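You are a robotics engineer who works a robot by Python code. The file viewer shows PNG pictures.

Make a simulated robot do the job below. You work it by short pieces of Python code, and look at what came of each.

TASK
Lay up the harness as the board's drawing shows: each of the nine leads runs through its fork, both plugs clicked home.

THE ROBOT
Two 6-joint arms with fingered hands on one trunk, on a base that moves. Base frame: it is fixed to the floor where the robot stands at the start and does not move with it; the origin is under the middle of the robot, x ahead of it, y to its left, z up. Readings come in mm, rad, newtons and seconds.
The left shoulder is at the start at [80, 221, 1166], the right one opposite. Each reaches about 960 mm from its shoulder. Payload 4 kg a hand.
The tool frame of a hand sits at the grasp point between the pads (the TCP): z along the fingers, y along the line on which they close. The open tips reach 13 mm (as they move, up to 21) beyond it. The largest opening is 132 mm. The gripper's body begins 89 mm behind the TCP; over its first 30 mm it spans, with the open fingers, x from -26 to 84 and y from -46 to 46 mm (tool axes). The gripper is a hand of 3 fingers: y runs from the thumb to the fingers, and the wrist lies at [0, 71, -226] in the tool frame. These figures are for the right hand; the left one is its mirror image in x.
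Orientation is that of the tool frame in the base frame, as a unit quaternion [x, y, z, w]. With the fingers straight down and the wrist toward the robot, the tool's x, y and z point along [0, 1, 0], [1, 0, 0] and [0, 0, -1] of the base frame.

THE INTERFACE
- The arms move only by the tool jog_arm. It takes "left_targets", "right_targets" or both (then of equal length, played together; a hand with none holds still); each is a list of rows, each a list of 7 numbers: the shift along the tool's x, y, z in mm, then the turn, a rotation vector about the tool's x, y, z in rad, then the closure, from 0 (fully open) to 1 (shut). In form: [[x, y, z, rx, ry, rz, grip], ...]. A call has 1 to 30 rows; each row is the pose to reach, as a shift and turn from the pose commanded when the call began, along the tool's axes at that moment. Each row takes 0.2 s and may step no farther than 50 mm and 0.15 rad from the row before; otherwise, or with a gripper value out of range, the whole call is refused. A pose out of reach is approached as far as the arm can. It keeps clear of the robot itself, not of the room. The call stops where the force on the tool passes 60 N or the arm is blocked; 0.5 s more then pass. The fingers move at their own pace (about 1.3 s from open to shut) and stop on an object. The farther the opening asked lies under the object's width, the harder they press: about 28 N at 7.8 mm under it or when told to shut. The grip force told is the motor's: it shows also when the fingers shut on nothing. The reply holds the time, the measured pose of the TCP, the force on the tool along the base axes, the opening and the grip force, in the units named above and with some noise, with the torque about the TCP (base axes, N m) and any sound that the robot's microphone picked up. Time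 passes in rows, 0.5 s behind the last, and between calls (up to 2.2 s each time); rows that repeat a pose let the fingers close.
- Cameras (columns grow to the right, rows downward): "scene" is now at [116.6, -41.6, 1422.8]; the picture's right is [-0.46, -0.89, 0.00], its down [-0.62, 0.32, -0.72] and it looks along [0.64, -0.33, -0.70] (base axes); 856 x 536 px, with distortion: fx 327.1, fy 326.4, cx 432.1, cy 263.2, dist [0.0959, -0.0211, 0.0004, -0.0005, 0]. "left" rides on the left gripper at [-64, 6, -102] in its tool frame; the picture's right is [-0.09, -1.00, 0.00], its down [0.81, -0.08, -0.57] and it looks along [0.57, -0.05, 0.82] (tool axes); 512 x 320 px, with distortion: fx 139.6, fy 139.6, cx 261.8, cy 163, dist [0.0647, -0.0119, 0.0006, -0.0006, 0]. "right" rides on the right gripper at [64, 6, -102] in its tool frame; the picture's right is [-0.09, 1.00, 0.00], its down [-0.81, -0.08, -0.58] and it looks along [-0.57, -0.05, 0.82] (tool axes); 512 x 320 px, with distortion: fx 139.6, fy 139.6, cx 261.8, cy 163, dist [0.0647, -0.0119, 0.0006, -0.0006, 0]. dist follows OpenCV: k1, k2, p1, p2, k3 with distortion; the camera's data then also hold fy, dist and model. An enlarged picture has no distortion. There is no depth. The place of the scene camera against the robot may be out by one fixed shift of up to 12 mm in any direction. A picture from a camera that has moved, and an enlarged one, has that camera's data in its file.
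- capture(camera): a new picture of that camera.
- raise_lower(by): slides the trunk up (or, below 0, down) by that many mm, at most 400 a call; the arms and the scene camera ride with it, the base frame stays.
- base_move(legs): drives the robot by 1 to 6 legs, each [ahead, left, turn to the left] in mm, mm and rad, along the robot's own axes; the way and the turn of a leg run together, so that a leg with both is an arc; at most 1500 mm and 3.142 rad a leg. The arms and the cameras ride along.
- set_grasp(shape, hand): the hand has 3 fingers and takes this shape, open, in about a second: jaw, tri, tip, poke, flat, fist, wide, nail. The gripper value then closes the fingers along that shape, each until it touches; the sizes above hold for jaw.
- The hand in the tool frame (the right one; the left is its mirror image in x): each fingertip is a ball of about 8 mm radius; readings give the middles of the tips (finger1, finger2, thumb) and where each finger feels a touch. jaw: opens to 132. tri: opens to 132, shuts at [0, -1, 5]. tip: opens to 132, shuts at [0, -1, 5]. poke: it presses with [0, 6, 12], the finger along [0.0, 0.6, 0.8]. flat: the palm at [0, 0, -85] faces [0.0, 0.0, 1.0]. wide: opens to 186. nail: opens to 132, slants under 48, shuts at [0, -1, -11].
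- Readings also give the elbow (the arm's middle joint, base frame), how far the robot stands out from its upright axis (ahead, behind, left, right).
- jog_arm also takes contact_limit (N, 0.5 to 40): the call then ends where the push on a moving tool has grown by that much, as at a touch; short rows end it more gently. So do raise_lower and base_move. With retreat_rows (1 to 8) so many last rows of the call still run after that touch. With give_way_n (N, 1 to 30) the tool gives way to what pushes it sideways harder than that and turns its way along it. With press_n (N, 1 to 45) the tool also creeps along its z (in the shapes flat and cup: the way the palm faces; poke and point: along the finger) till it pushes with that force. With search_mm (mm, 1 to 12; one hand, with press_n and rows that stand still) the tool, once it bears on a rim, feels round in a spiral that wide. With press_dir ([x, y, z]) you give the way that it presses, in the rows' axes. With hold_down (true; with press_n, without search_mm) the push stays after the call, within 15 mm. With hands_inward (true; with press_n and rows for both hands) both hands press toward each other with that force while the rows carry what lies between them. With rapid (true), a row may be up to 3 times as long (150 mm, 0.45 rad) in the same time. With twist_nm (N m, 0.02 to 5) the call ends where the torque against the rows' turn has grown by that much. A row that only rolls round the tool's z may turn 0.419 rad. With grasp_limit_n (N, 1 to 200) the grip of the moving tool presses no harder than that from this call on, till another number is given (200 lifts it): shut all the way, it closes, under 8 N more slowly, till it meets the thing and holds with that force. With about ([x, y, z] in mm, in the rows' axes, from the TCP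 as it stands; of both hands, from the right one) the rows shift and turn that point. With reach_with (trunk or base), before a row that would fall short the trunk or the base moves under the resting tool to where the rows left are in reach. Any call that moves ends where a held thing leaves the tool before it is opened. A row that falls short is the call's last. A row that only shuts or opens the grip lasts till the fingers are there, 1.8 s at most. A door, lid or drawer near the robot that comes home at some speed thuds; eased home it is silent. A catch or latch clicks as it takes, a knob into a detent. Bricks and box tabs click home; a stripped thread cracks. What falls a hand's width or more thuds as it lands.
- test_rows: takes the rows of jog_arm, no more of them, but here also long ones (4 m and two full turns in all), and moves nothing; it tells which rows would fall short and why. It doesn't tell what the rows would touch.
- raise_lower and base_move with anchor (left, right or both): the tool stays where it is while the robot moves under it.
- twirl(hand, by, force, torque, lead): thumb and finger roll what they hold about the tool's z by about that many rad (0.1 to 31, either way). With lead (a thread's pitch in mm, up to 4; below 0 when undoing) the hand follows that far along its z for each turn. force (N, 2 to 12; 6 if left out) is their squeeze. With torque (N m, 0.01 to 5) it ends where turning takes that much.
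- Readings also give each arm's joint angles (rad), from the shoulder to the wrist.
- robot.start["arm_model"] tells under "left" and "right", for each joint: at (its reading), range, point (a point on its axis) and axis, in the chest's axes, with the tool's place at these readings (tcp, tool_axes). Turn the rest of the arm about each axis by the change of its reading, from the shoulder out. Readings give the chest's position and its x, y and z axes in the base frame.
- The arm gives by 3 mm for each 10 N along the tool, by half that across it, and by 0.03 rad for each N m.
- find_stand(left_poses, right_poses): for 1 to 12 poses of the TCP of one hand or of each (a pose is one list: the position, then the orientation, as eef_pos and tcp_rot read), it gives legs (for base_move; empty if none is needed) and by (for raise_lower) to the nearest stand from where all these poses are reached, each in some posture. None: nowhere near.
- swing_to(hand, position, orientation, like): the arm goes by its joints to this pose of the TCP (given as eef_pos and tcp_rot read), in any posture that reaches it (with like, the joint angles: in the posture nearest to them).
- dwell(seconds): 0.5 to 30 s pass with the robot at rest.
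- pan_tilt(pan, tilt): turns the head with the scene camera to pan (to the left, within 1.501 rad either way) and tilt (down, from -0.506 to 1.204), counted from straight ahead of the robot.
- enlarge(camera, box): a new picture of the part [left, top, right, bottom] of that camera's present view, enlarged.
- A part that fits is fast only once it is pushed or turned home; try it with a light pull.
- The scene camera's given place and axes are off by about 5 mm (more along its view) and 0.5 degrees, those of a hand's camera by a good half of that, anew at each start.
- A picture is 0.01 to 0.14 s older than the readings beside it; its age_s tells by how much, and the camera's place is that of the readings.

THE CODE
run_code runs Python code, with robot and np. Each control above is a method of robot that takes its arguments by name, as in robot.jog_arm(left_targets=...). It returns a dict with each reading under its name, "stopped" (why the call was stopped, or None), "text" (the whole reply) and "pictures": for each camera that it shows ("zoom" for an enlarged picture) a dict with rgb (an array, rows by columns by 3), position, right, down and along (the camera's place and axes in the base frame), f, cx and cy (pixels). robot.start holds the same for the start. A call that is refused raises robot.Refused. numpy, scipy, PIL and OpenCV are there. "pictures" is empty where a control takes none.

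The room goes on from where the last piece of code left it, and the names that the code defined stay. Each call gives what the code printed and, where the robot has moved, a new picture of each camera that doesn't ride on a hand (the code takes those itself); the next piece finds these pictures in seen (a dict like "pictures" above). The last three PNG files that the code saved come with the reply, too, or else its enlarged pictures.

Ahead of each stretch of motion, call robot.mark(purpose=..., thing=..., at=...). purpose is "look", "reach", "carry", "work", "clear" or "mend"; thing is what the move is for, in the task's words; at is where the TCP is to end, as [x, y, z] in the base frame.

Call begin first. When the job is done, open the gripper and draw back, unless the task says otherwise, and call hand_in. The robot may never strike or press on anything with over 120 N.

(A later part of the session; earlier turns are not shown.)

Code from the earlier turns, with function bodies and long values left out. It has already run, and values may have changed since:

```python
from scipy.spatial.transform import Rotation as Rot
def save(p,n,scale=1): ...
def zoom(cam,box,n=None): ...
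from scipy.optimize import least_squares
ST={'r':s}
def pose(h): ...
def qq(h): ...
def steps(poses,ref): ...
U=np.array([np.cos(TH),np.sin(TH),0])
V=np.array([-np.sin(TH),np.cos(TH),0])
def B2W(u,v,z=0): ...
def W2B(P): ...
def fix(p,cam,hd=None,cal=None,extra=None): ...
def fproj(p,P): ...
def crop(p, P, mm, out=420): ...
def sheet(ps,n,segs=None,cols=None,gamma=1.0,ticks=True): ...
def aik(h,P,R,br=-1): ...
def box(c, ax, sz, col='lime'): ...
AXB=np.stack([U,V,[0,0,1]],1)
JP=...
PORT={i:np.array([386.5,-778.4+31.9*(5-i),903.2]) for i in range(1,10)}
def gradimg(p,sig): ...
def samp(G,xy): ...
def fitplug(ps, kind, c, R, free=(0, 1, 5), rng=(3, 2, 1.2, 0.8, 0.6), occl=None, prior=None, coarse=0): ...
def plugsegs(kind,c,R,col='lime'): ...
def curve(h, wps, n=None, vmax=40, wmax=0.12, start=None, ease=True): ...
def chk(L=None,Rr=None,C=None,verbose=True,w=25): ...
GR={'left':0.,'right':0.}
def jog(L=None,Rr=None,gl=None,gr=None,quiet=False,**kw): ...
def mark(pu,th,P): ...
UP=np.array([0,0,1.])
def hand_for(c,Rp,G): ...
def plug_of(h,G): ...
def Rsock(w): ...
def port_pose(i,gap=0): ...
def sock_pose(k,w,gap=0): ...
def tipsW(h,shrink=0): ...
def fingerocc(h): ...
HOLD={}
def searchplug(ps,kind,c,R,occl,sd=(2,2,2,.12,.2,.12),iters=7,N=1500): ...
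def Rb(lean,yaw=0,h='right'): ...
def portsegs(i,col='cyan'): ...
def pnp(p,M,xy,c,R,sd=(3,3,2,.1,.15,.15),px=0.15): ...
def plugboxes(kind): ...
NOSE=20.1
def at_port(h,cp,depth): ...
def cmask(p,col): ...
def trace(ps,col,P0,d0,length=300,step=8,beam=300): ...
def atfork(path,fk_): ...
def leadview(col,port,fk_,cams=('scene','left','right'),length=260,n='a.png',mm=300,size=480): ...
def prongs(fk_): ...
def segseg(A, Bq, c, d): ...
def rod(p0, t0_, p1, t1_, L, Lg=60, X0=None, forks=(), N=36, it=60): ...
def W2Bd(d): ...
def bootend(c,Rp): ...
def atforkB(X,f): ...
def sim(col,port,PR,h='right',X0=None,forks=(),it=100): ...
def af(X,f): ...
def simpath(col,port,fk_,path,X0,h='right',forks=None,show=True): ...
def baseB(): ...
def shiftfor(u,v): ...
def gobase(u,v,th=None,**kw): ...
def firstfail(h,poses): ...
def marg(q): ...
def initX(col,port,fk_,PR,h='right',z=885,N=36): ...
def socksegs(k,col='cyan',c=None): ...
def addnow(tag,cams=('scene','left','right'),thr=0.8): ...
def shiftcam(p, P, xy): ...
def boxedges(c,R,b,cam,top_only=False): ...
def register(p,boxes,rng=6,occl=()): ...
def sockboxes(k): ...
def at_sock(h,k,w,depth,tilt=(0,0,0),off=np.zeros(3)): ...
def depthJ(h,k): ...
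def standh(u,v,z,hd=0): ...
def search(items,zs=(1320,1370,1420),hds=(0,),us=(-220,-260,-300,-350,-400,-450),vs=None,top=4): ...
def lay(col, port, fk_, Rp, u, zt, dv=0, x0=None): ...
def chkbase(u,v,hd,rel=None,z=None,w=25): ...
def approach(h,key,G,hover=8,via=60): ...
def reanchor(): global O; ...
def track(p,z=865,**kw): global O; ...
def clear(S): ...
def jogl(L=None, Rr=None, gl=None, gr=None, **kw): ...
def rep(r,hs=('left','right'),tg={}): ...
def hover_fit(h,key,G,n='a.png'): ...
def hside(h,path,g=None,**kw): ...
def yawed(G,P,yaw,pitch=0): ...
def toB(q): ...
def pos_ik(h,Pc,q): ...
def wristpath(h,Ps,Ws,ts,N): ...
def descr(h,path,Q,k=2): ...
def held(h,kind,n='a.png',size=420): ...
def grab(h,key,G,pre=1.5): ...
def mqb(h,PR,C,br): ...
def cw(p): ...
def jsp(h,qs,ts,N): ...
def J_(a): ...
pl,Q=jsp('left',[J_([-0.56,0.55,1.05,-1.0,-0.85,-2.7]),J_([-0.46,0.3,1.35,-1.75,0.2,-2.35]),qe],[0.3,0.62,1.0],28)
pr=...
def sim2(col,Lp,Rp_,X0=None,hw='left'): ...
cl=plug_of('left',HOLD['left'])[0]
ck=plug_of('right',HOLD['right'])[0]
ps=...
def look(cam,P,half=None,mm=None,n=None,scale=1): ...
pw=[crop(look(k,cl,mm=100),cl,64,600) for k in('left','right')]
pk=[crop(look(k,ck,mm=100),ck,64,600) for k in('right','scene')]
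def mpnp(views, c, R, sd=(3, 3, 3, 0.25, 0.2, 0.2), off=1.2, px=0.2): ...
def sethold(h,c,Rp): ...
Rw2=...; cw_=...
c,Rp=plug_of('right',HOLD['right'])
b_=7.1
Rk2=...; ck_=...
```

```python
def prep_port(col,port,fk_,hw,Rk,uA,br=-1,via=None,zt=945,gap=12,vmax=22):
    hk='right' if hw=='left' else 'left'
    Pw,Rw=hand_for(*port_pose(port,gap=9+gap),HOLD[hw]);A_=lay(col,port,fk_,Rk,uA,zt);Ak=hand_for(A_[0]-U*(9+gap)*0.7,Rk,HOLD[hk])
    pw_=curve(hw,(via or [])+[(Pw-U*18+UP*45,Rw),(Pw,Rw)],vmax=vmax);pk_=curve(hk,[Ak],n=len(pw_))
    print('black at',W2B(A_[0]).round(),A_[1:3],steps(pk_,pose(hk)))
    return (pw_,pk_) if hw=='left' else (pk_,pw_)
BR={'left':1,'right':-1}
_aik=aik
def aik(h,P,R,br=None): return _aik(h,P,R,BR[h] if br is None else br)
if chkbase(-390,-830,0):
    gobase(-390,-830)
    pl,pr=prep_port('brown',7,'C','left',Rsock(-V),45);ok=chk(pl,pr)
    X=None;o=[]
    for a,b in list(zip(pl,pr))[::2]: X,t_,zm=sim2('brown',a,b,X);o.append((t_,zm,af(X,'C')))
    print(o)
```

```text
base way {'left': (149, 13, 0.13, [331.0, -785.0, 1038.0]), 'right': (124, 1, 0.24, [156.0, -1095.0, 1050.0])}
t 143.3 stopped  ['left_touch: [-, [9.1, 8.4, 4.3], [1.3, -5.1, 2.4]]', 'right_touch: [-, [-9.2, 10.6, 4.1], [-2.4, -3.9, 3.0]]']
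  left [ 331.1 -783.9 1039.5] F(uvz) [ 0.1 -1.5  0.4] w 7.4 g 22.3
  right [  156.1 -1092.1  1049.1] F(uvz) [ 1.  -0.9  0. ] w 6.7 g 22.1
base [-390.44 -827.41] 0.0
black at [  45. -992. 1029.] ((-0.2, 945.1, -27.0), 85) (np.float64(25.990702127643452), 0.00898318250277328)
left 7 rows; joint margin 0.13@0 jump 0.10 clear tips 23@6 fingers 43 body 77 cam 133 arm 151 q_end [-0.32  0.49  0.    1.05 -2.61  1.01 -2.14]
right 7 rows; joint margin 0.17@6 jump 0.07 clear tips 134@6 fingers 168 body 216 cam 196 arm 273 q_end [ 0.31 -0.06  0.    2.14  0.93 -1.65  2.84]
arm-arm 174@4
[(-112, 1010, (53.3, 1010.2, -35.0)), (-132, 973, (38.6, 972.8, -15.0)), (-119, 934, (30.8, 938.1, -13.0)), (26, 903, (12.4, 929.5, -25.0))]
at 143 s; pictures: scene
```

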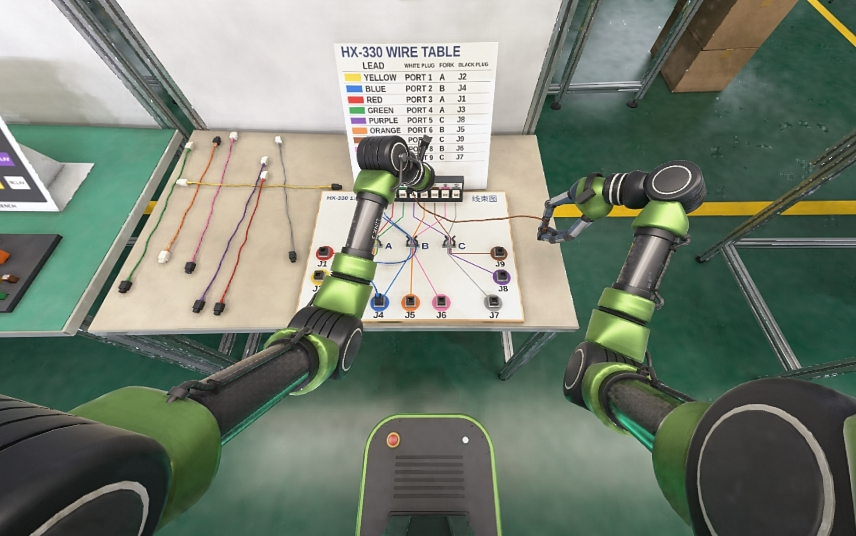

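```python
r=jogl(pl,pr)
def portboxes(i):
    o=[]
    for j in(i-1,i,i+1):
        if 1<=j<=9 and j not in PDONE:
            c=B2W(*PORT[j]);o+=[(c,AXB,[(0,12),(-10.4,10.4),(-10.4,10.4)]),(c,AXB,[(0.3,0.5),(-7.4,7.4),(-4.4,4.4)])]
    return o
PDONE={2}
def portview(h,i,n='a.png'):
    c,Rp=plug_of(h,HOLD[h]);z=look(h,c+U*12,mm=135);zr=register(z,portboxes(i),rng=4,occl=fingerocc(h))
    p=crop(zr,c+U*9,72,900);d=zr['position']-z['position']
    sheet([p],n,portsegs(i),gamma=1.5);return p,d
pz,dreg=portview('left',7)
c,Rp=plug_of('left',HOLD['left']);print(fproj(pz,c+dreg+np.array([(19.4,-6.3,3.4),(-11,0,0),(-21,0,0)])@Rp.T).round())
```

```text
t 145.9 stopped  ['left_touch: [-, [8.3, 8.6, 4.2], [3.3, -4.6, 3.2]]', 'right_touch: [-, [-8.2, 10.0, 3.6], [-2.0, -4.0, 3.4]]']
  left [ 349.1 -844.3  910.2] F(uvz) [-0.6  1.4 -0.2] w 7.4 g 22.1 miss [-0.6  1.8 -0.7] 0.002
  right [  37.9 -998.5 1033.6] F(uvz) [-0.2 -0.8 -0.7] w 6.7 g 21.9 miss [1.8 1.7 1.2] 0.004
register left [1.3 0.7 0.4] score 0.52 664
[[465. 278.]
 [501. 674.]
 [534. 799.]]
at 146 s; pictures: scene, a.png
```

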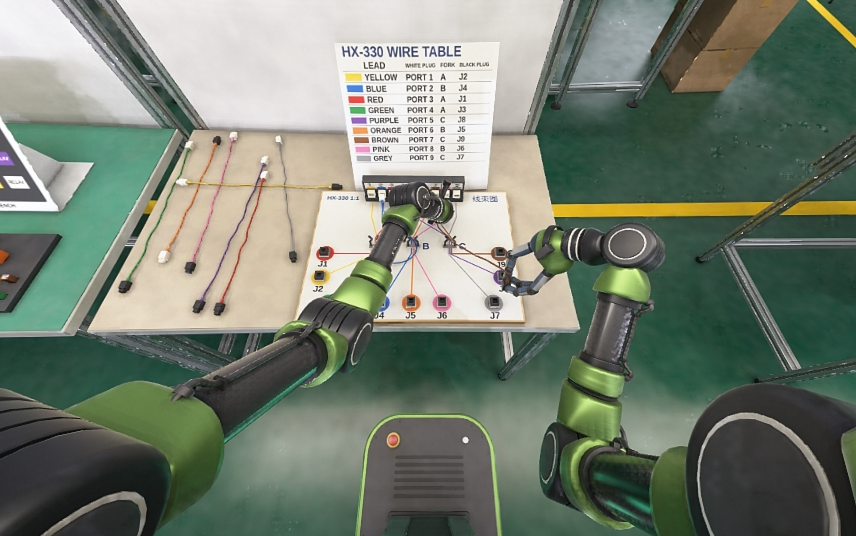

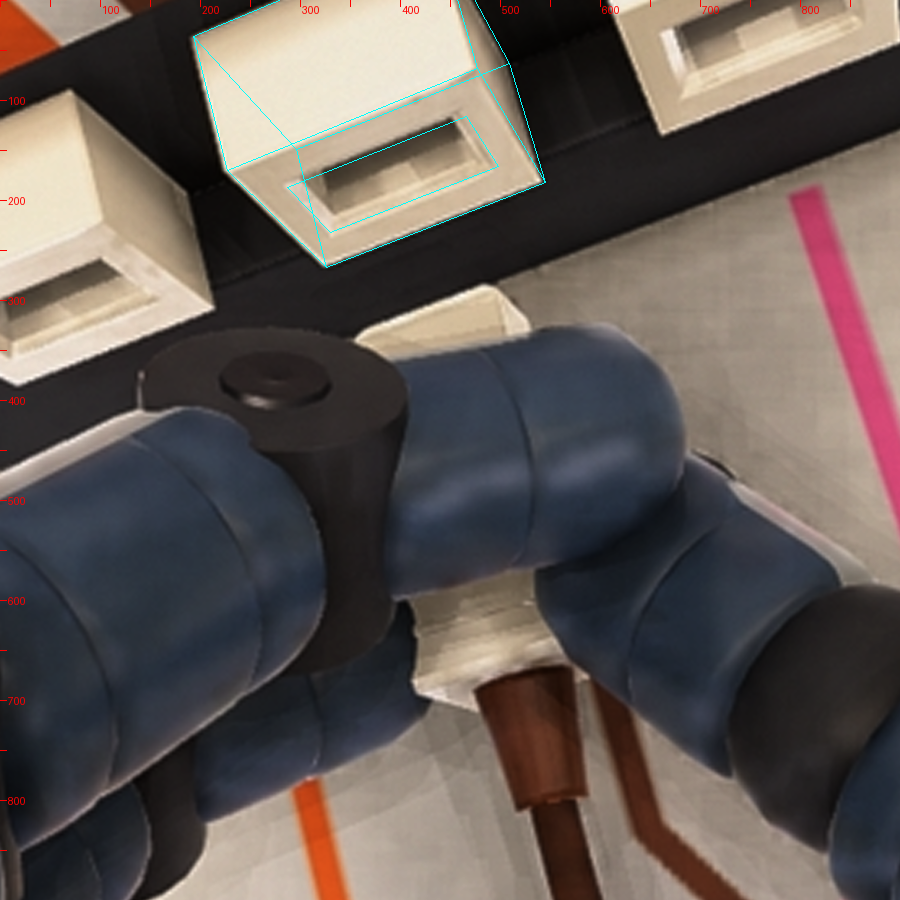

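```python
def register3(p,boxes,rng=4,occl=()):
    q=register(p,boxes,rng,occl)
    PE_=[boxedges(c,R,b,q['position']) for c,R,b in boxes];P=np.vstack([a for a,_e in PE_]);E=np.vstack([e for _a,e in PE_]);keep=np.ones(len(P),bool)
    for sc_,r_ in occl:
        d=q['position']-P;d/=np.linalg.norm(d,axis=1)[:,None];t=np.maximum(((sc_-P)*d).sum(1),0);keep&=np.linalg.norm(P+d*t[:,None]-sc_,axis=1)>r_
    P,E=P[keep],E[keep];k=q['f']/((P.mean(0)-q['position'])@q['along']);gx,gy=gradimg(q,max(0.8,0.25*k));pos=q['position'].copy()
    for rg in(1.2,0.8,0.6):
        a=fproj(q,P);t=fproj(q,P+E)-a;t/=np.linalg.norm(t,axis=1)[:,None];n=np.c_[-t[:,1],t[:,0]];tt=np.linspace(-rg,rg,31)*k;xy=a[:,None]+n[:,None]*tt[None,:,None]
        g=np.linalg.norm(samp(gx,xy)*n[:,None,0,None]+samp(gy,xy)*n[:,None,1,None],axis=2);i=g.argmax(1);w=g.max(1);ok=(i>0)&(i<30)&(w>0.03);tg=a+n*tt[i][:,None]
        def res(x):
            z=dict(q);z['position']=q['position']+x;return np.r_[((fproj(z,P[ok])-tg[ok])*n[ok]).sum(1)/k/0.2*np.sqrt(np.minimum(w[ok],.3)/.3),x/3]
        x=least_squares(res,np.zeros(3),loss='cauchy').x;q=dict(q);q['position']=q['position']+x
    print(' with depth',(AXB.T@(q['position']-p['position'])).round(1));return q
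REG={'left':np.zeros(3),'right':np.zeros(3)}
def portview(h,i,n='a.png'):
    c,Rp=plug_of(h,HOLD[h]);z=look(h,c+U*12,mm=135);zr=register3(z,portboxes(i),occl=fingerocc(h))
    REG[h]=zr['position']-z['position'];p=crop(z,c+U*9,72,900);pr_=dict(p);pr_['position']=p['position']+REG[h]
    if n: sheet([pr_],n,portsegs(i),gamma=1.5)
    print('expected',fproj(p,c+np.array([(19.4,-6.3 if h=='left' else 6.3,3.4),(-11,0,0),(-21,0,0)])@Rp.T).round().tolist());return p
def feed_port(h,i,lim=6):
    cp=B2W(*PORT[i])-REG[h]
    path=curve(h,[at_port(h,cp,-3)],vmax=4,wmax=0.03)+[at_port(h,cp,d) for d in np.arange(-2,11.5,1.0)]
    r=hside(h,path,contact_limit=lim);print('depth %.1f'%pdepth(h,i));return r
def pdepth(h,i): c,Rp=plug_of(h,HOLD[h]);return (c+Rp[:,0]*NOSE-B2W(*PORT[i])+REG[h])@U
pz_old=dict(pz);pz_old['position']=pz['position']-dreg
portview('left',7,None)
c,Rp=plug_of('left',HOLD['left'])
cn,Rn=mpnp([(pz_old,[((19.4,-6.3,3.4),(492,284)),((-11,0,0),(526,680)),((-21,0,0),(551,800))],[((19.4,-6,3.4),(19.4,6,3.4),[(362,331),(470,289)]),((-11,-7,7),(-11,7,7),[(420,692),(555,655)])])],c,Rp,sd=(2,2,1,.04,.03,.08))
sethold('left',cn,Rn)
mark('work','white plug of the brown lead into port 7',hand_for(*port_pose(7),HOLD['left'])[0])
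r=feed_port('left',7);held('left','w',size=500);
```

```text
register left [1.4 0.2 0.4] score 0.52 664
 with depth [ 1.5  0.4 -0.1]
expected [[478.0, 291.0], [514.0, 687.0], [548.0, 812.0]]
pnp d [-0.6 -1.5 -1.2] [-0.012, -0.016, -0.022] off [] sd [0.25 0.21 0.73 0.04 0.02 0.01] res [ 0.  -0.1 -0.3 -0.1  0.2  0.3 -0.1  0.1  0.1 -0.2]
tips [[3.3, -10.0, 15.5], [-4.3, 13.5, 3.1], [-4.7, -11.6, 4.4]]
t 149.8 stopped stopped in row 12 (left hand): the force on the tool changed by as much as  ['left_touch: [-, [9.5, 8.5, 3.8], [2.3, -4.8, 3.4]]']
  left [ 364.4 -845.8  912.7] F(uvz) [-1.4  1.3  1.5] w 7.2 g 21.9 miss [-7.5 -0.6  0.4] 0.007
depth 3.4
at 150 s; pictures: scene, a.png
```

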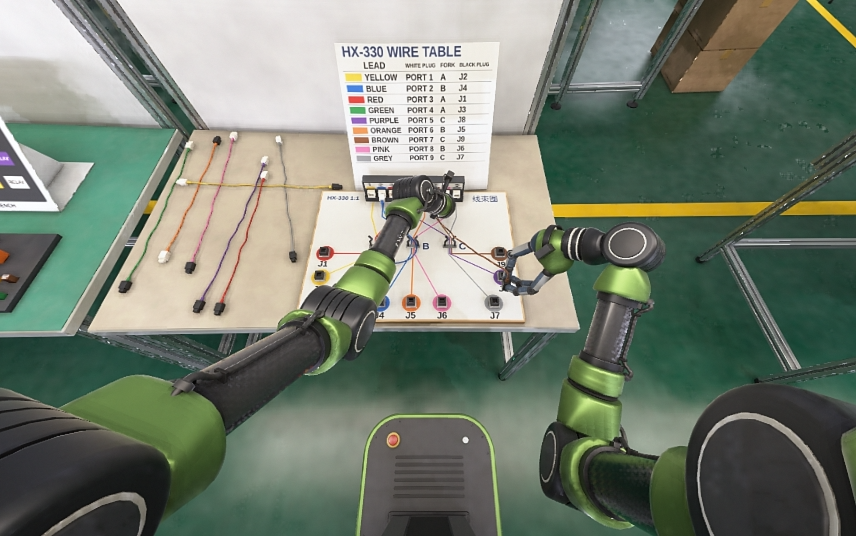

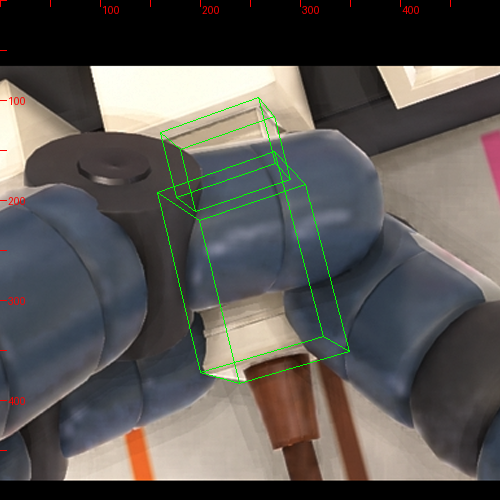

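```python
def home(h,axis,depthf,n=6,force=14,search=None):
    P,R=pose(h);F=np.array(ST['r'][h+'_contact_force']);lat=F-axis*(F@axis);sh=np.clip(lat*0.4,-0.8,0.8)
    kw=dict(search_mm=search) if search else {}
    r=hside(h,[(P+(0 if search else sh),R)]*n,press_n=force,press_dir=(R.T@axis).tolist(),**kw);print('depth',depthf())
    if 'snap' not in r['text'] and 'click' not in r['text']: return False
    f=-np.array(r[h+'_contact_force'])@axis;d=(f+4.0)/1.95;P,R=pose(h)
    r=hside(h,[(P-axis*d*t,R) for t in(.4,.75,1,1,1)]);pull=np.array(r[h+'_mean force'])@axis;print('pull %.1f N'%pull,'depth',depthf());return pull>1.5
print(home('left',U,lambda:round(pdepth('left',7),1)))
```

```text
t 151.4 stopped  ['left_mean force: [-8.89, 1.0, 2.97]', 'left_touch: [-, [9.0, 7.7, 4.2], [1.9, -5.2, 3.0]]']
  left [ 366.2 -844.8  912.8] F(uvz) [-11.2  -0.6   3.6] w 7.2 g 21.9 miss [ 1.8  0.5 -0.5] 0.007
depth 5.2
False
at 151 s; pictures: scene
```

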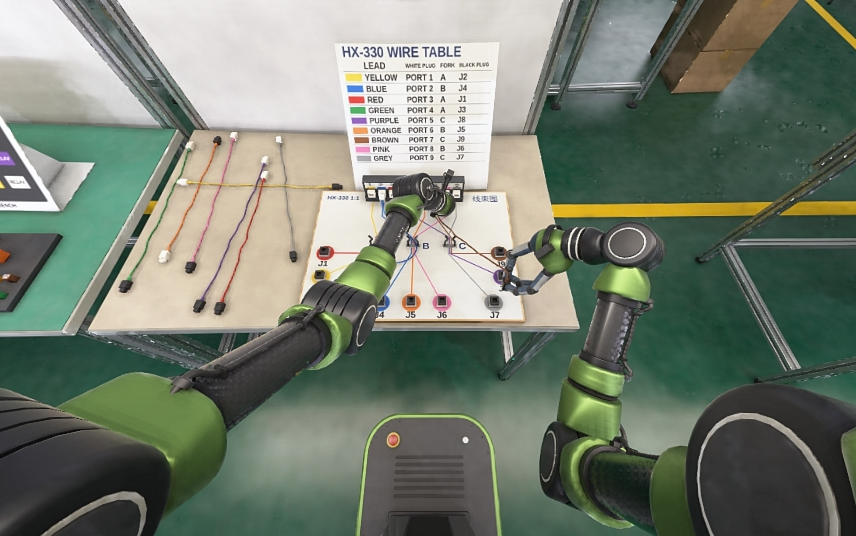

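```python
print(home('left',U,lambda:round(pdepth('left',7),1),n=7,force=18));held('left','w',size=500);
```

```text
t 153.7 stopped  ['left_mean force: [-12.15, 2.73, 3.5]', 'left_touch: [-, [9.4, 7.7, 3.7], [2.1, -4.8, 3.3]]', 'heard: snap']
  left [ 372.5 -846.6  912. ] F(uvz) [-17.1   1.4   4.1] w 7.3 g 22.3 miss [ 6.3 -1.6 -1.6] 0.006
depth 11.5
t 155.0 stopped  ['left_mean force: [-0.1, -1.38, 0.38]', 'left_touch: [-, [9.3, 9.2, 4.2], [3.0, -5.5, 2.1]]']
  left [ 370.2 -845.4  913.6] F(uvz) [ 1.7 -0.6  1.2] w 7.3 g 21.3 miss [8.5 1.2 1.6] 0.009
pull 0.1 N depth 9.3
False
at 155 s; pictures: scene, a.png
```

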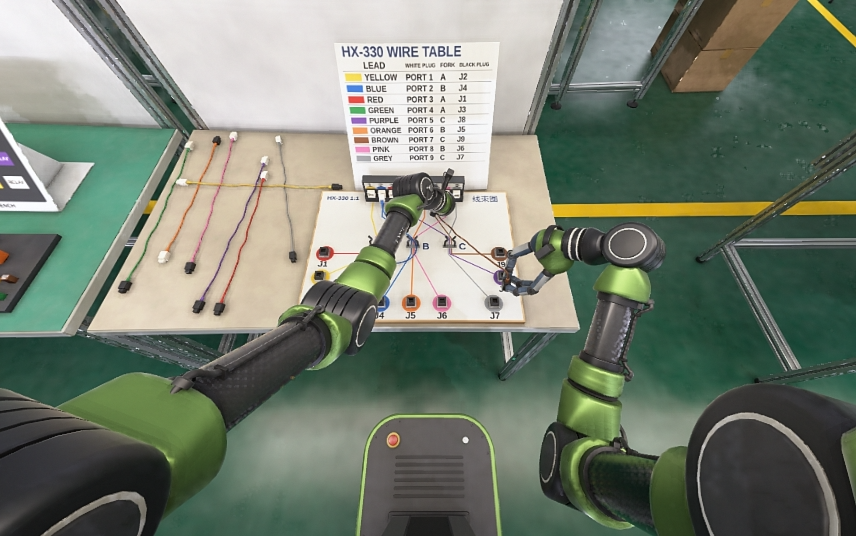

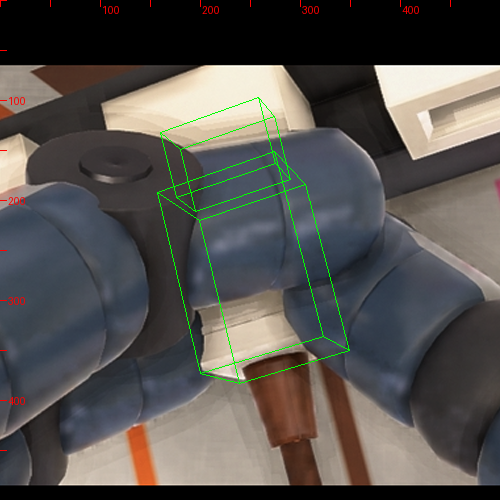

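```python
def home(h,axis,depthf,n=8,force=17,search=None):
    P,R=pose(h);F=np.array(ST['r'][h+'_contact_force']);lat=F-axis*(F@axis);sh=np.clip(lat*0.4,-0.8,0.8)
    kw=dict(search_mm=search) if search else {}
    r=hside(h,[(P+(0 if search else sh),R)]*n,press_n=force,press_dir=(R.T@axis).tolist(),**kw);print('depth',depthf())
    if 'snap' not in r['text'] and 'click' not in r['text']: return False
    f=-np.array(r[h+'_contact_force'])@axis;return pull(h,axis,depthf,(f+4.0)/(1.62 if abs(axis[2])<.5 else 1.9))
def pull(h,axis,depthf,d):
    for k in range(2):
        P,R=pose(h);r=hside(h,[(P-axis*d*t,R) for t in((.4,.75,1,1,1) if d>4 else (1,1,1))]);f=np.array(r[h+'_mean force'])@axis;print('pull %.1f N'%f,'depth',depthf())
        if f>1.8: return True
        d=(3.8-f)/1.7
    return False
def letgo_port(h,Pe,Re,g=0.83):
    P,R=pose(h);mid=(P+Pe)/2;mid[2]=P[2]+0.7*(Pe[2]-P[2])
    path=[(P+U*1.8,R)]*2+curve(h,[(P+UP*25-U*10,R),(mid,R),(Pe,Re)],vmax=28)
    if chk(*((path,None) if h=='left' else (None,path))): return hside(h,path,[0.87,g]+[g]*(len(path)-2))
if pull('left',U,lambda:round(pdepth('left',7),1),2.2):
    PDONE.add(7);Pe=B2W(260,-790,1070);mark('clear','white plug of the brown lead',Pe)
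    letgo_port('left',Pe,Rb(0.9,-0.5,'left'))
    tr=leadview('brown',7,'C',mm=240)
    X0=sim('brown',7,pose('right'));print(af(X0,'C'))
```

```text
t 155.8 stopped  ['left_mean force: [5.01, -1.87, -0.35]', 'left_touch: [-, [8.7, 8.4, 5.3], [0.3, -4.8, 2.6]]']
  left [ 369.8 -845.3  911.6] F(uvz) [ 5.6 -1.9 -0.4] w 7.0 g 22.2 miss [ 1.8  0.  -2. ] 0.005
pull 5.2 N depth 8.9
left 11 rows; joint margin 0.17@6 jump 0.15 clear tips -4@0 fingers 44 body 78 cam 134 arm 168 q_end [-0.08  0.23  0.    1.78 -2.16  1.52 -2.13]
arm-arm 184@5
t 159.9 stopped  []
  left [ 256.3 -789.7 1071.9] F(uvz) [-1.  -0.5  0.3] w 24.5 g 0.1 miss [-3.7  0.3  1.9] 0.003
brown {'dv': np.float64(-3.5), 'z': np.float64(953.8), 'ang': -17.0, 'slope': 28.0} end [ 141. -927. 1006.]
(-3.1, 949.0, -27.0)
at 160 s; pictures: scene, a.png
```

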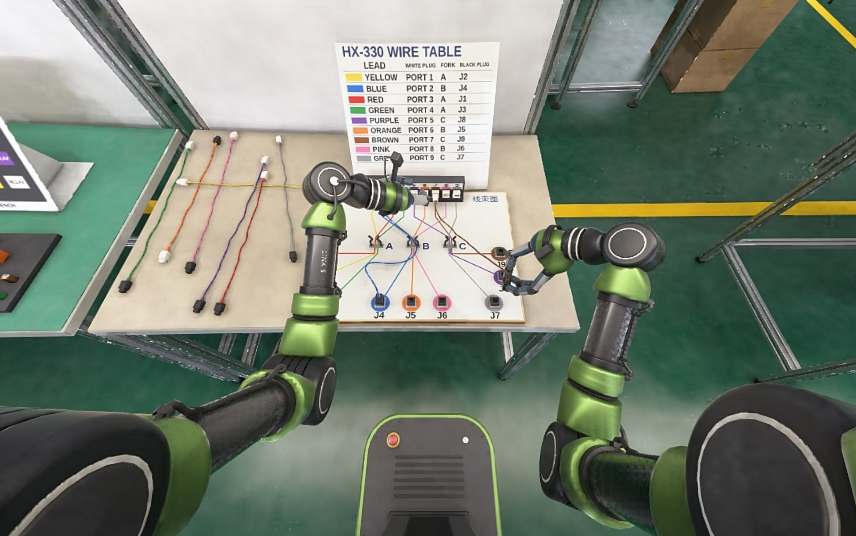

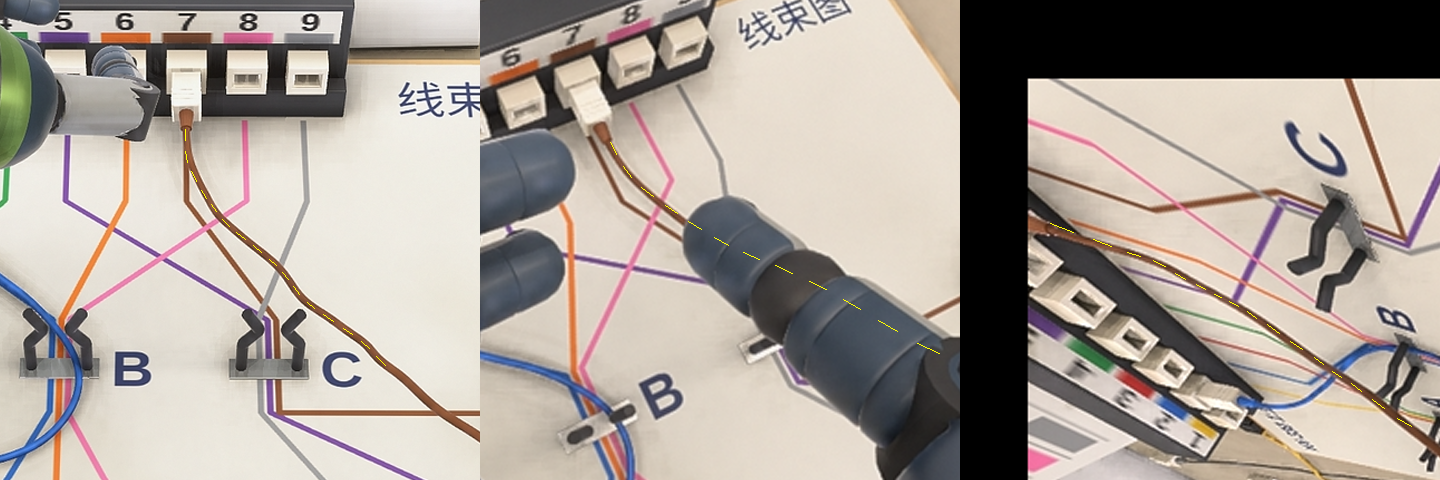

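```python
def laypath(col,port,fk_,h,Rk,uz,dv=0,vmax=14):
    wp=[];x0=None
    for u,zt in uz:
        a=lay(col,port,fk_,Rk,u,zt,dv,x0);x0=list(W2B(a[0])[1:]);print(' ',W2B(a[0]).round(),a[1:3]);wp.append(hand_for(a[0],Rk,HOLD[h]))
    return wp
wp=laypath('brown',7,'C','right',Rsock(-V),[(48,925),(62,900),(78,882)])
path=curve('right',wp,vmax=14);X=simpath('brown',7,'C',path,X0)
mark('work','the brown lead into fork C',path[-1][0])
if chk(None,path):
    r=jog(None,path);tr=leadview('brown',7,'C',mm=200,length=200)
```

```text
[   48. -1014.   991.] ((0.2, 925.3, -29.0), -13)
  [   62. -1048.   931.] ((0.0, 900.0, -32.0), -77)
  [   78. -1068.   881.] ((0.0, 882.2, -34.0), -100)
[(-2.9, 944.8, -27.0), (-2.3, 939.4, -28.0), (-1.3, 933.1, -29.0), (0.0, 926.4, -29.0), (1.0, 919.8, -29.0), (1.1, 913.5, -30.0), (0.7, 907.7, -31.0), (0.1, 902.3, -32.0), (-0.0, 897.2, -32.0), (-0.0, 892.6, -33.0), (-0.0, 888.5, -33.0), (-0.0, 885.0, -33.0), (0.0, 882.2, -34.0)]
right 13 rows; joint margin 0.18@0 jump 0.05 clear tips 1@12 fingers 28 body 68 cam 48 arm 190 q_end [ 0.46  0.06  0.    1.57  0.98 -1.5   2.38]
arm-arm 216@0
t 163.0 stopped  ['right_touch: [-, [-8.9, 12.1, 5.8], [1.3, -2.6, 0.8]]']
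  right [   83.5 -1078.7   889.3] F(uvz) [-3.2  0.1  4.8] w 6.5 g 21.5 miss [-0.2 -2.5  5.1] 0.004
brown {'dv': np.float64(-8.3), 'z': np.float64(886.0), 'ang': -27.0, 'slope': 1.0} end [ 186. -931.  892.]
at 163 s; pictures: scene, a.png
```

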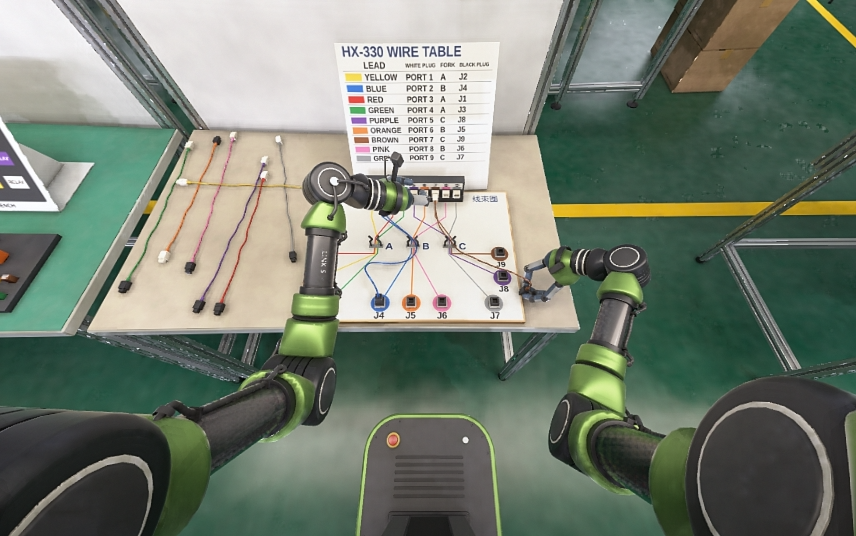

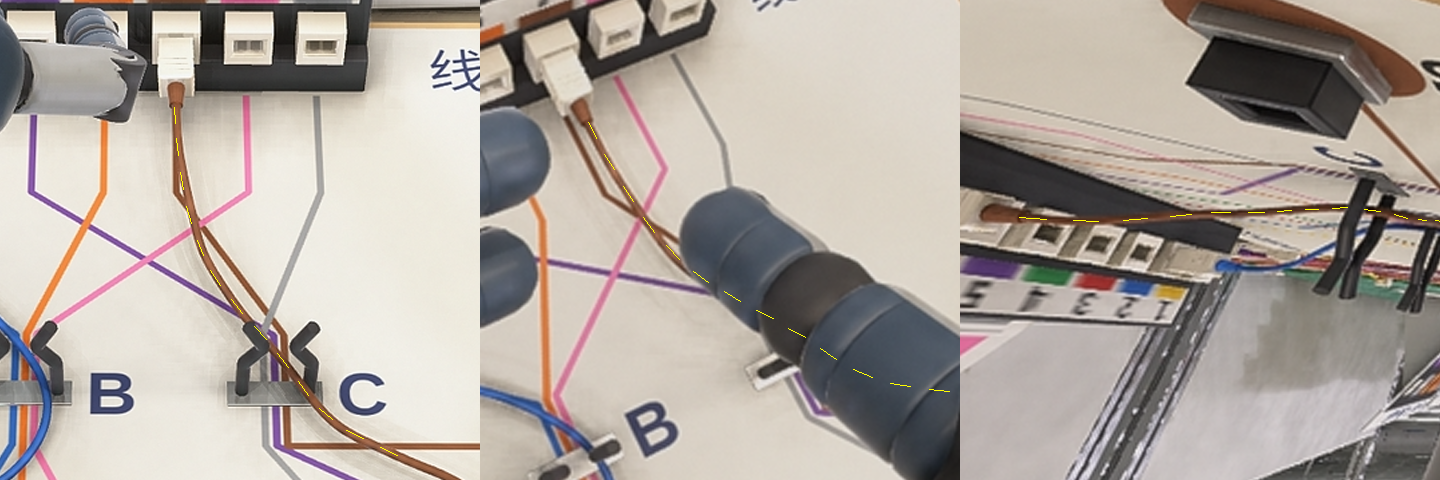

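```python
_chk=chk
def chk(L=None,Rr=None,**kw):
    ok=_chk(L,Rr,**kw)
    for h,path in(('left',L),('right',Rr)):
        if path and GR[h]>0.9 and h in HOLD:
            m=[]
            for P,R in path:
                Rp=R@HOLD[h][1].T;c=P-Rp@HOLD[h][0];m.append(clear([(c+Rp[:,0]*15,6),(c,8)]).min())
            print(h,'plug clearance min %.0f@%d end %.0f'%(min(m),np.argmin(m),m[-1]))
    return ok
P,R=pose('right');PJ,RJ=hand_for(*sock_pose('J9',-V,gap=9+22),HOLD['right'])
path=curve('right',[(P+UP*30,R),(B2W(135,-1062,945),RJ),(PJ,RJ)],vmax=18);X=simpath('brown',7,'C',path,X)
mark('work','black plug of the brown lead into J9',PJ-UP*31)
if chk(None,path): r=jog(None,path)
def sockview(h,k,cams,n='a.png',size=480,mm=70):
    c,Rp=plug_of(h,HOLD[h]);cm=c*0.6+B2W(*JP[k])*0.4;oc=fingerocc(h)+[(c,10),(c+Rp[:,0]*15,6.5)]
    ps=[register(look(cam,cm,mm=150),sockboxes(k),occl=oc) for cam in cams];pj=[crop(p,cm,mm,size) for p in ps]
    sheet(pj,n,socksegs(k),gamma=0.55);return ps,pj
def sockboxes(k):
    c=B2W(*JP[k]);return [(c,AXB,[(-10.3,10.3),(-10.3,10.3),(-12,0)]),(c,AXB,[(-5.7,5.7),(-5.7,5.7),(-0.9,-0.7)])]
def socksegs(k,col='cyan',c=None):
    c=B2W(*JP[k]) if c is None else c;return box(c,AXB,[(-10.3,10.3),(-10.3,10.3),(0,0)],col)
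ps,pj=sockview('right','J9',('right','scene','left'))
```

```text
[(-4.7, 888.5, -35.0), (-6.7, 893.2, -36.0), (-6.5, 896.7, -36.0), (-0.9, 898.0, -34.0), (8.1, 895.7, -28.0), (9.2, 891.8, -25.0), (9.3, 887.1, -23.0), (9.4, 883.0, -21.0), (9.5, 879.3, -21.0), (9.5, 875.9, -21.0), (9.4, 873.3, -21.0)]
right 11 rows; joint margin 0.45@2 jump 0.05 clear tips 17@0 fingers 44 body 84 cam 64 arm 201 q_end [ 0.27  0.35  0.    1.33  0.94 -1.37  2.53]
arm-arm 222@10
right plug clearance min 8@0 end 20
t 166.2 stopped  ['right_touch: [-, [-8.8, 9.3, 4.5], [0.8, -3.5, 1.8]]']
  right [  207.1 -1028.3   930.3] F(uvz) [-0.5  0.5 -0.6] w 5.3 g 21.8 miss [-0.6  2.7 -4.6] 0.002
register right [-0.5 -1.1 -2.2] score 0.59 233
register scene [-1.   0.1 -0.6] score 0.64 219
register left [-0.3 -2.1  0.3] score 0.69 239
at 166 s; pictures: scene, a.png
```

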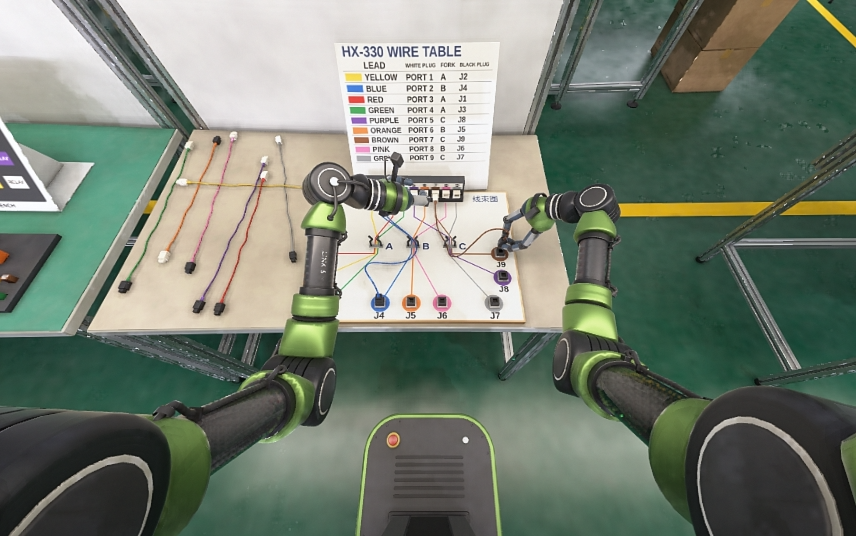

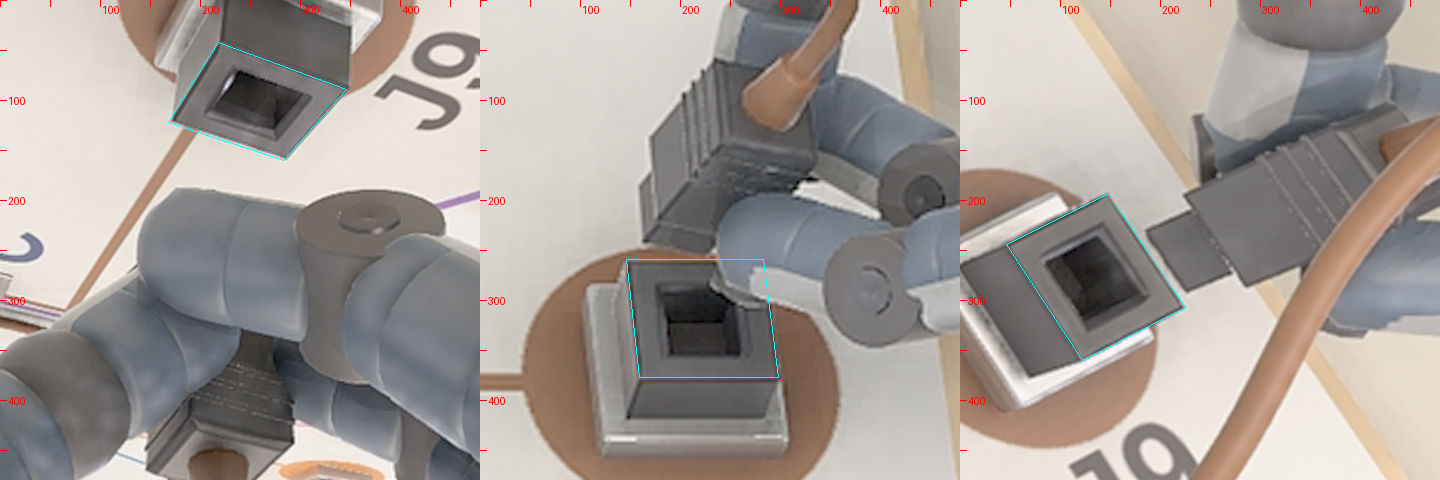

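```python
def sockfit(h,k,w,ps,guess=None,sd=(2,2,2,.1,.1,.1),n='a.png',tries=3):
    c,Rp=guess or plug_of(h,HOLD[h]);oc=fingerocc(h)
    c1,R1,sc_=max([searchplug(ps,'k',c,Rp,oc,sd) for i in range(tries)],key=lambda a:a[2])
    c2,R2,e=fitplug(ps,'k',c1,R1,free=range(6),rng=(0.7,0.5),occl=oc)
    print('nose off',(W2B(c2+R2[:,0]*NOSE)-JP[k]).round(1),'tilt',Rot.from_matrix(Rsock(w).T@R2).as_rotvec().round(3).tolist(),'score %.2f err %.2f'%(sc_,e));sethold(h,c2,R2)
    cm=c2*0.7+B2W(*JP[k])*0.3;sheet([crop(p,cm,66,480) for p in ps],n,plugsegs('k',c2,R2)+socksegs(k),gamma=0.55);return c2,R2
c,Rp=plug_of('right',HOLD['right']);b_=7.0
cg_,Rg2=mpnp([(pj[1],[((-11,b_,-b_),(236,61)),((-11,-b_,-b_),(243,146)),((-11,-b_,b_),(336,166)),((11,b_,-b_),(170,140)),((19.4,-5,-5),(164,238)),((19.4,5,-5),(159,182))],[]),
 (pj[2],[((11,b_,-b_),(224,192)),((11,-b_,-b_),(283,287)),((19.4,5,-5),(186,231)),((19.4,-5,-5),(226,293))],[]),(pj[0],[((-11,-b_,b_),(294,444)),((-11,b_,b_),(195,418)),((-11,b_,-b_),(147,466))],[])],c,Rp,sd=(6,4,4,.3,.3,.3),off=0.4,px=0.3)
c2,R2=sockfit('right','J9',-V,ps,(cg_,Rg2),sd=(1,1,1,.05,.05,.05))
```

```text
pnp d [-7.9  0.6 -1.5] [0.064, 0.264, 0.008] off [ 0.9  0.3  0.1 -0.8] sd [0.42 0.27 0.17 0.02 0.01 0.01] res [ 0.5  0.   0.1 -0.3 -0.2 -0.3  0.2  0.1 -0.3  0.7  0.1  0.4  0.2  0.6 -0.3 -0.  -0.  -0.4 -0.3 -0.2 -0.2 -0.2 -0.1  0.2  0.3  0.4]
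nose off [-0.6  9.7 26.5] tilt [0.071, 0.253, -0.033] score 1.47 err 0.10
tips [[5.6, 14.0, 18.7], [3.2, -11.6, 5.9], [4.1, 11.0, 6.6]]
at 166 s; pictures: a.png
```

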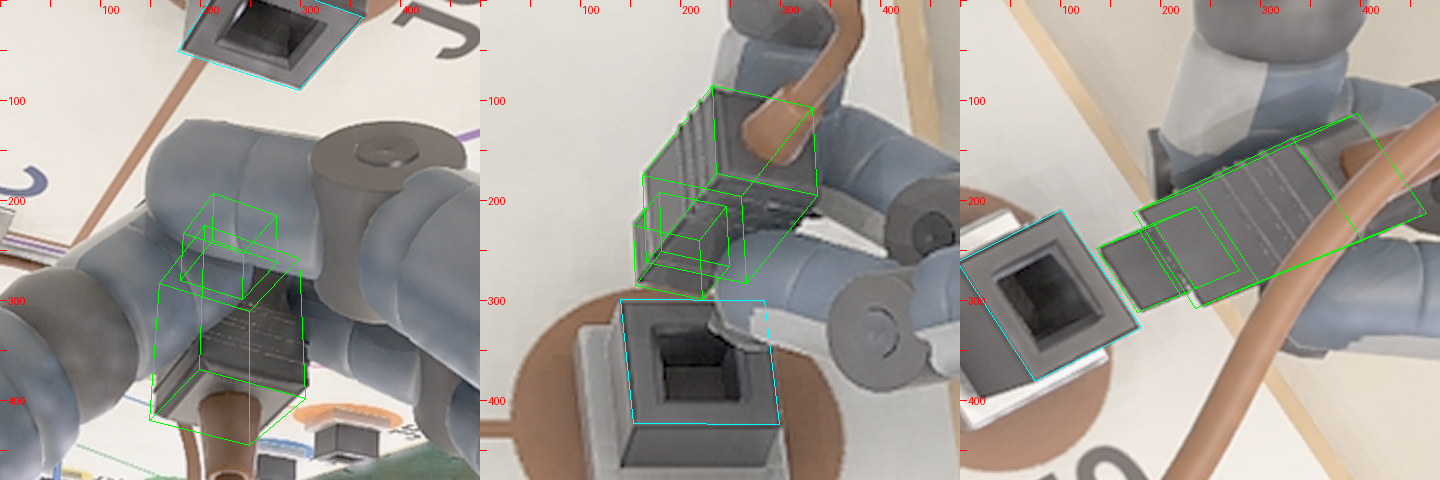

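```python
def feed_sock(h,k,w,lim=5):
    path=curve(h,[at_sock(h,k,w,-9),at_sock(h,k,w,-3)],vmax=6,wmax=0.06)
    chk(*((path,None) if h=='left' else (None,path)));return hside(h,path)
r=feed_sock('right','J9',-V)
ps,pj=sockview('right','J9',('scene','left'));c2,R2=sockfit('right','J9',-V,ps,sd=(1.2,1.2,1.2,.04,.04,.04),tries=2)
```

```text
right 6 rows; joint margin 0.48@0 jump 0.06 clear tips 28@5 fingers 62 body 108 cam 97 arm 200 q_end [ 0.18  0.32  0.    1.39  0.71 -1.34  2.48]
arm-arm 208@4
right plug clearance min 2@5 end 2
t 168.0 stopped  ['right_touch: [-, [-8.7, 7.7, 3.5], [0.2, -3.8, 2.4]]']
  right [  209.1 -1034.1   909.6] F(uvz) [ 0.4 -0.6 -0.1] w 4.7 g 21.9 miss [ 1.  -0.6 -0.6] 0.009
register scene [-0.5  0.2 -0.3] score 0.63 166
register left [-0.7 -2.2  0.2] score 0.62 204
nose off [1.1 0.2 3.2] tilt [-0.034, 0.01, -0.025] score 1.27 err 0.09
tips [[5.8, 13.0, 19.9], [4.4, -12.3, 6.2], [4.4, 11.6, 8.2]]
at 168 s; pictures: scene, a.png
```

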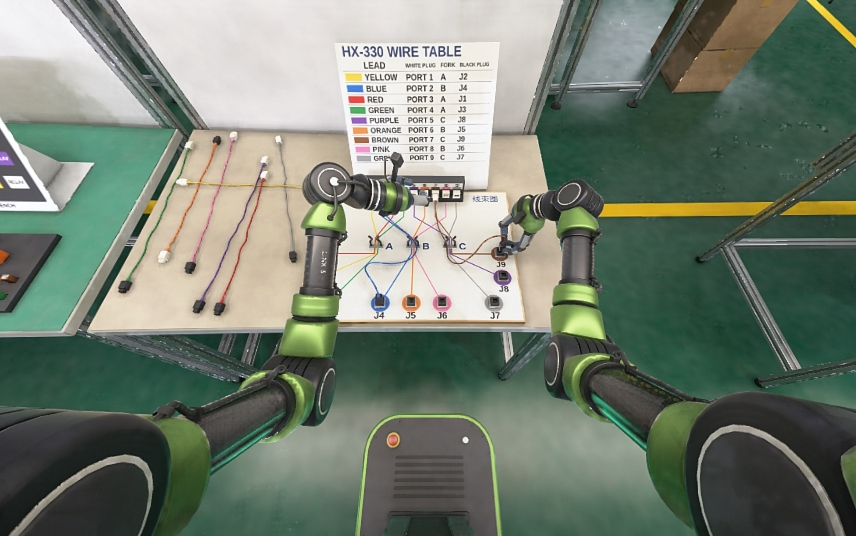

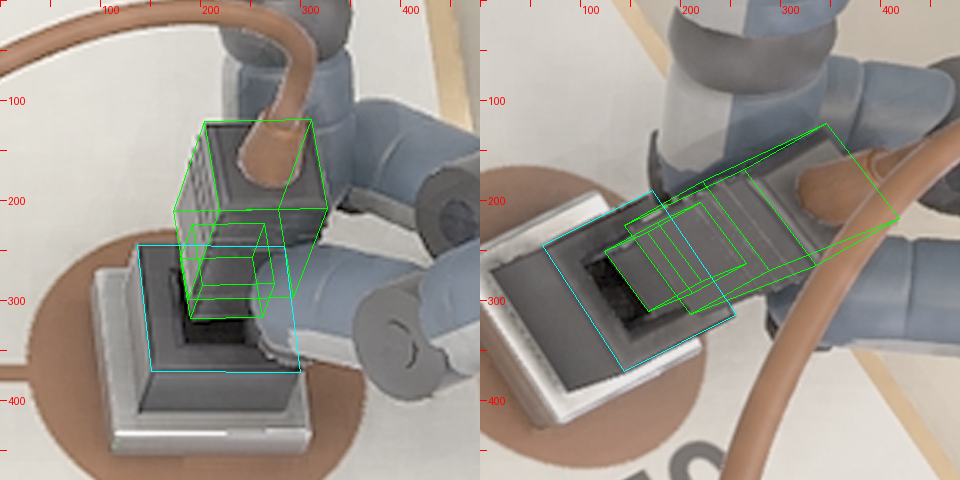

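```python
def down_sock(h,k,w,lim=5):
    path=[at_sock(h,k,w,-2.5)]*2+[at_sock(h,k,w,d) for d in np.arange(-1.5,11,1.0)]
    r=hside(h,path,contact_limit=lim);print('depth',depthJ(h,k));return r
r=down_sock('right','J9',-V)
cm=B2W(*JP['J9'])+UP*10;sheet([crop(look(k,cm,mm=150),cm,60,420) for k in('scene','left')],'a.png',gamma=0.55)
```

```text
t 170.9 stopped stopped in row 12 (right hand): the force on the tool changed by as much as ['right_touch: [-, [-8.3, 8.3, 3.9], [-0.4, -4.7, 1.1]]']
  right [  208.1 -1035.2   903.3] F(uvz) [ 0.4 -0.7 -0.8] w 4.3 g 22.1 miss [ 0.8 -0.9  7.2] 0.007
depth [-0.9  0.9  3.3]
at 171 s; pictures: scene, a.png
```

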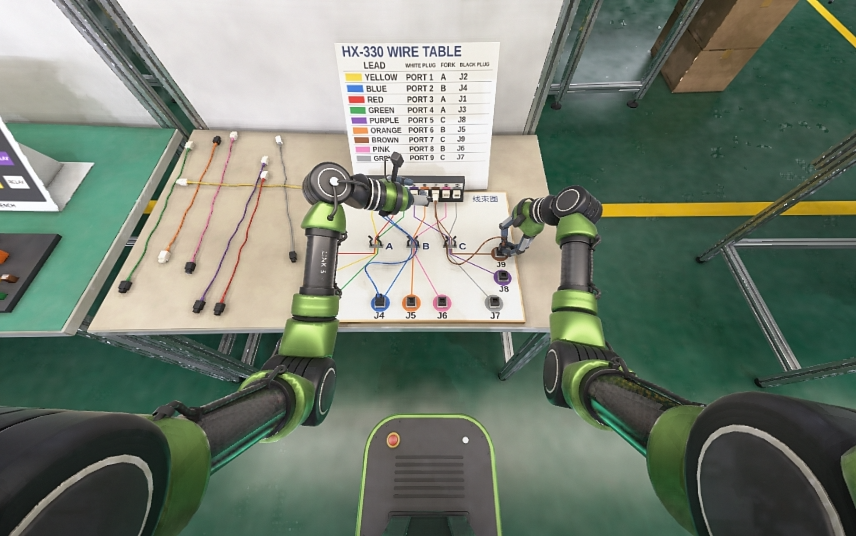

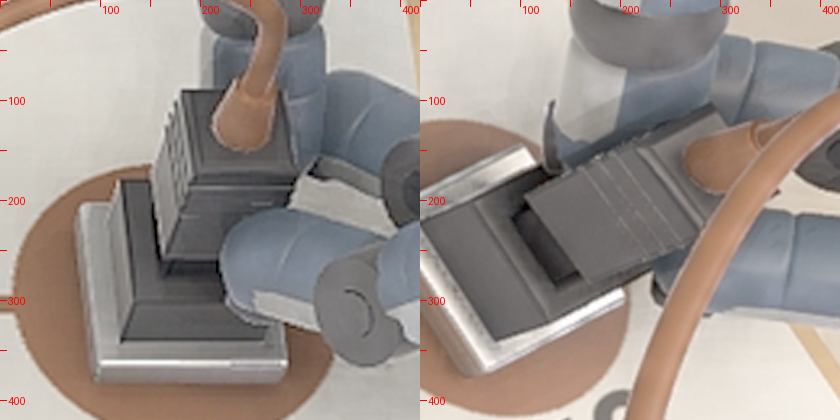

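```python
print(home('right',-UP,lambda:depthJ('right','J9'),n=8,force=15))
sheet([crop(look(k,cm,mm=150),cm,60,420) for k in('scene','left')],'a.png',gamma=0.55)
```

```text
t 172.6 stopped  ['right_mean force: [-2.17, -2.05, 13.32]', 'right_touch: [-, [-9.0, 8.2, 4.2], [-0.3, -4.7, 3.4]]']
  right [  207.9 -1036.1   901.8] F(uvz) [-2.7 -3.1 14.8] w 4.9 g 21.8 miss [-0.3 -0.6 -1.5] 0.008
depth [-0.8  1.7  4.8]
False
at 173 s; pictures: scene, a.png
```

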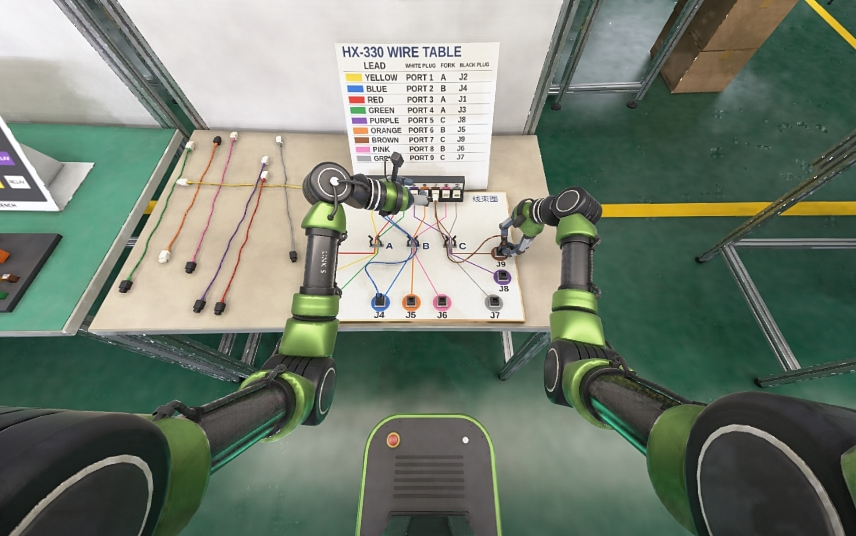

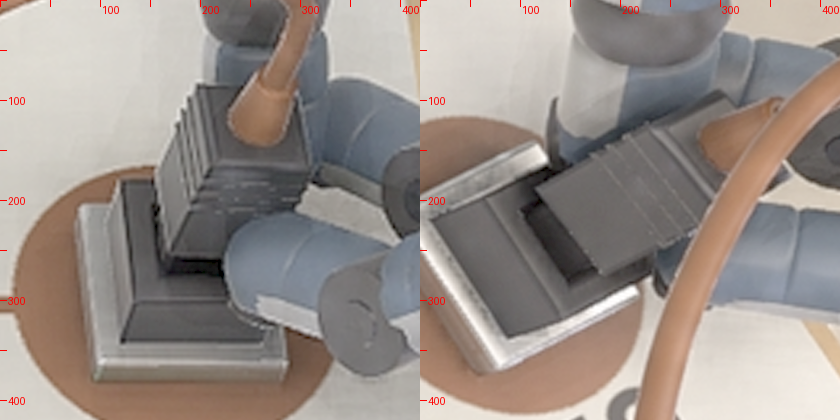

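```python
mark('mend','black plug of the brown lead in J9',pose('right')[0]-UP*5)
P,R=pose('right')
r=jog(None,[(P+UP*4+V*0.8,R),(P+UP*6.5+V*2.0-U*0.5,R),(P+UP*6.5+V*2.4-U*0.7,R)])
pa_=[crop(look(k,cm,mm=150),cm,60,360) for k in('scene','left')]
P,R=pose('right');d=-UP+V*0.3;d/=np.linalg.norm(d)
r=jog(None,[(P,R)]*8,press_n=14,press_dir=(R.T@d).tolist());print(depthJ('right','J9'))
sheet(pa_+[crop(look(k,cm,mm=150),cm,60,360) for k in('scene','left')],'a.png',gamma=0.55)
```

```text
t 173.5 stopped  ['right_touch: [-, [-8.7, 8.1, 4.4], [-0.5, -5.0, 1.5]]']
  right [  209.2 -1034.    902.5] F(uvz) [ 1.  -4.6  2.2] w 4.6 g 21.9 miss [ 2.  -0.3 -5.8] 0.004
t 175.3 stopped  ['right_mean force: [-1.18, -6.58, 10.25]', 'right_touch: [-, [-8.6, 7.7, 4.3], [0.0, -5.4, 3.1]]']
  right [  208.6 -1033.7   900.6] F(uvz) [-2.  -7.2 13.1] w 5.0 g 22.0 miss [-0.7  0.3 -1.9] 0.003
[-1.4 -0.7  6. ]
at 175 s; pictures: scene, a.png
```

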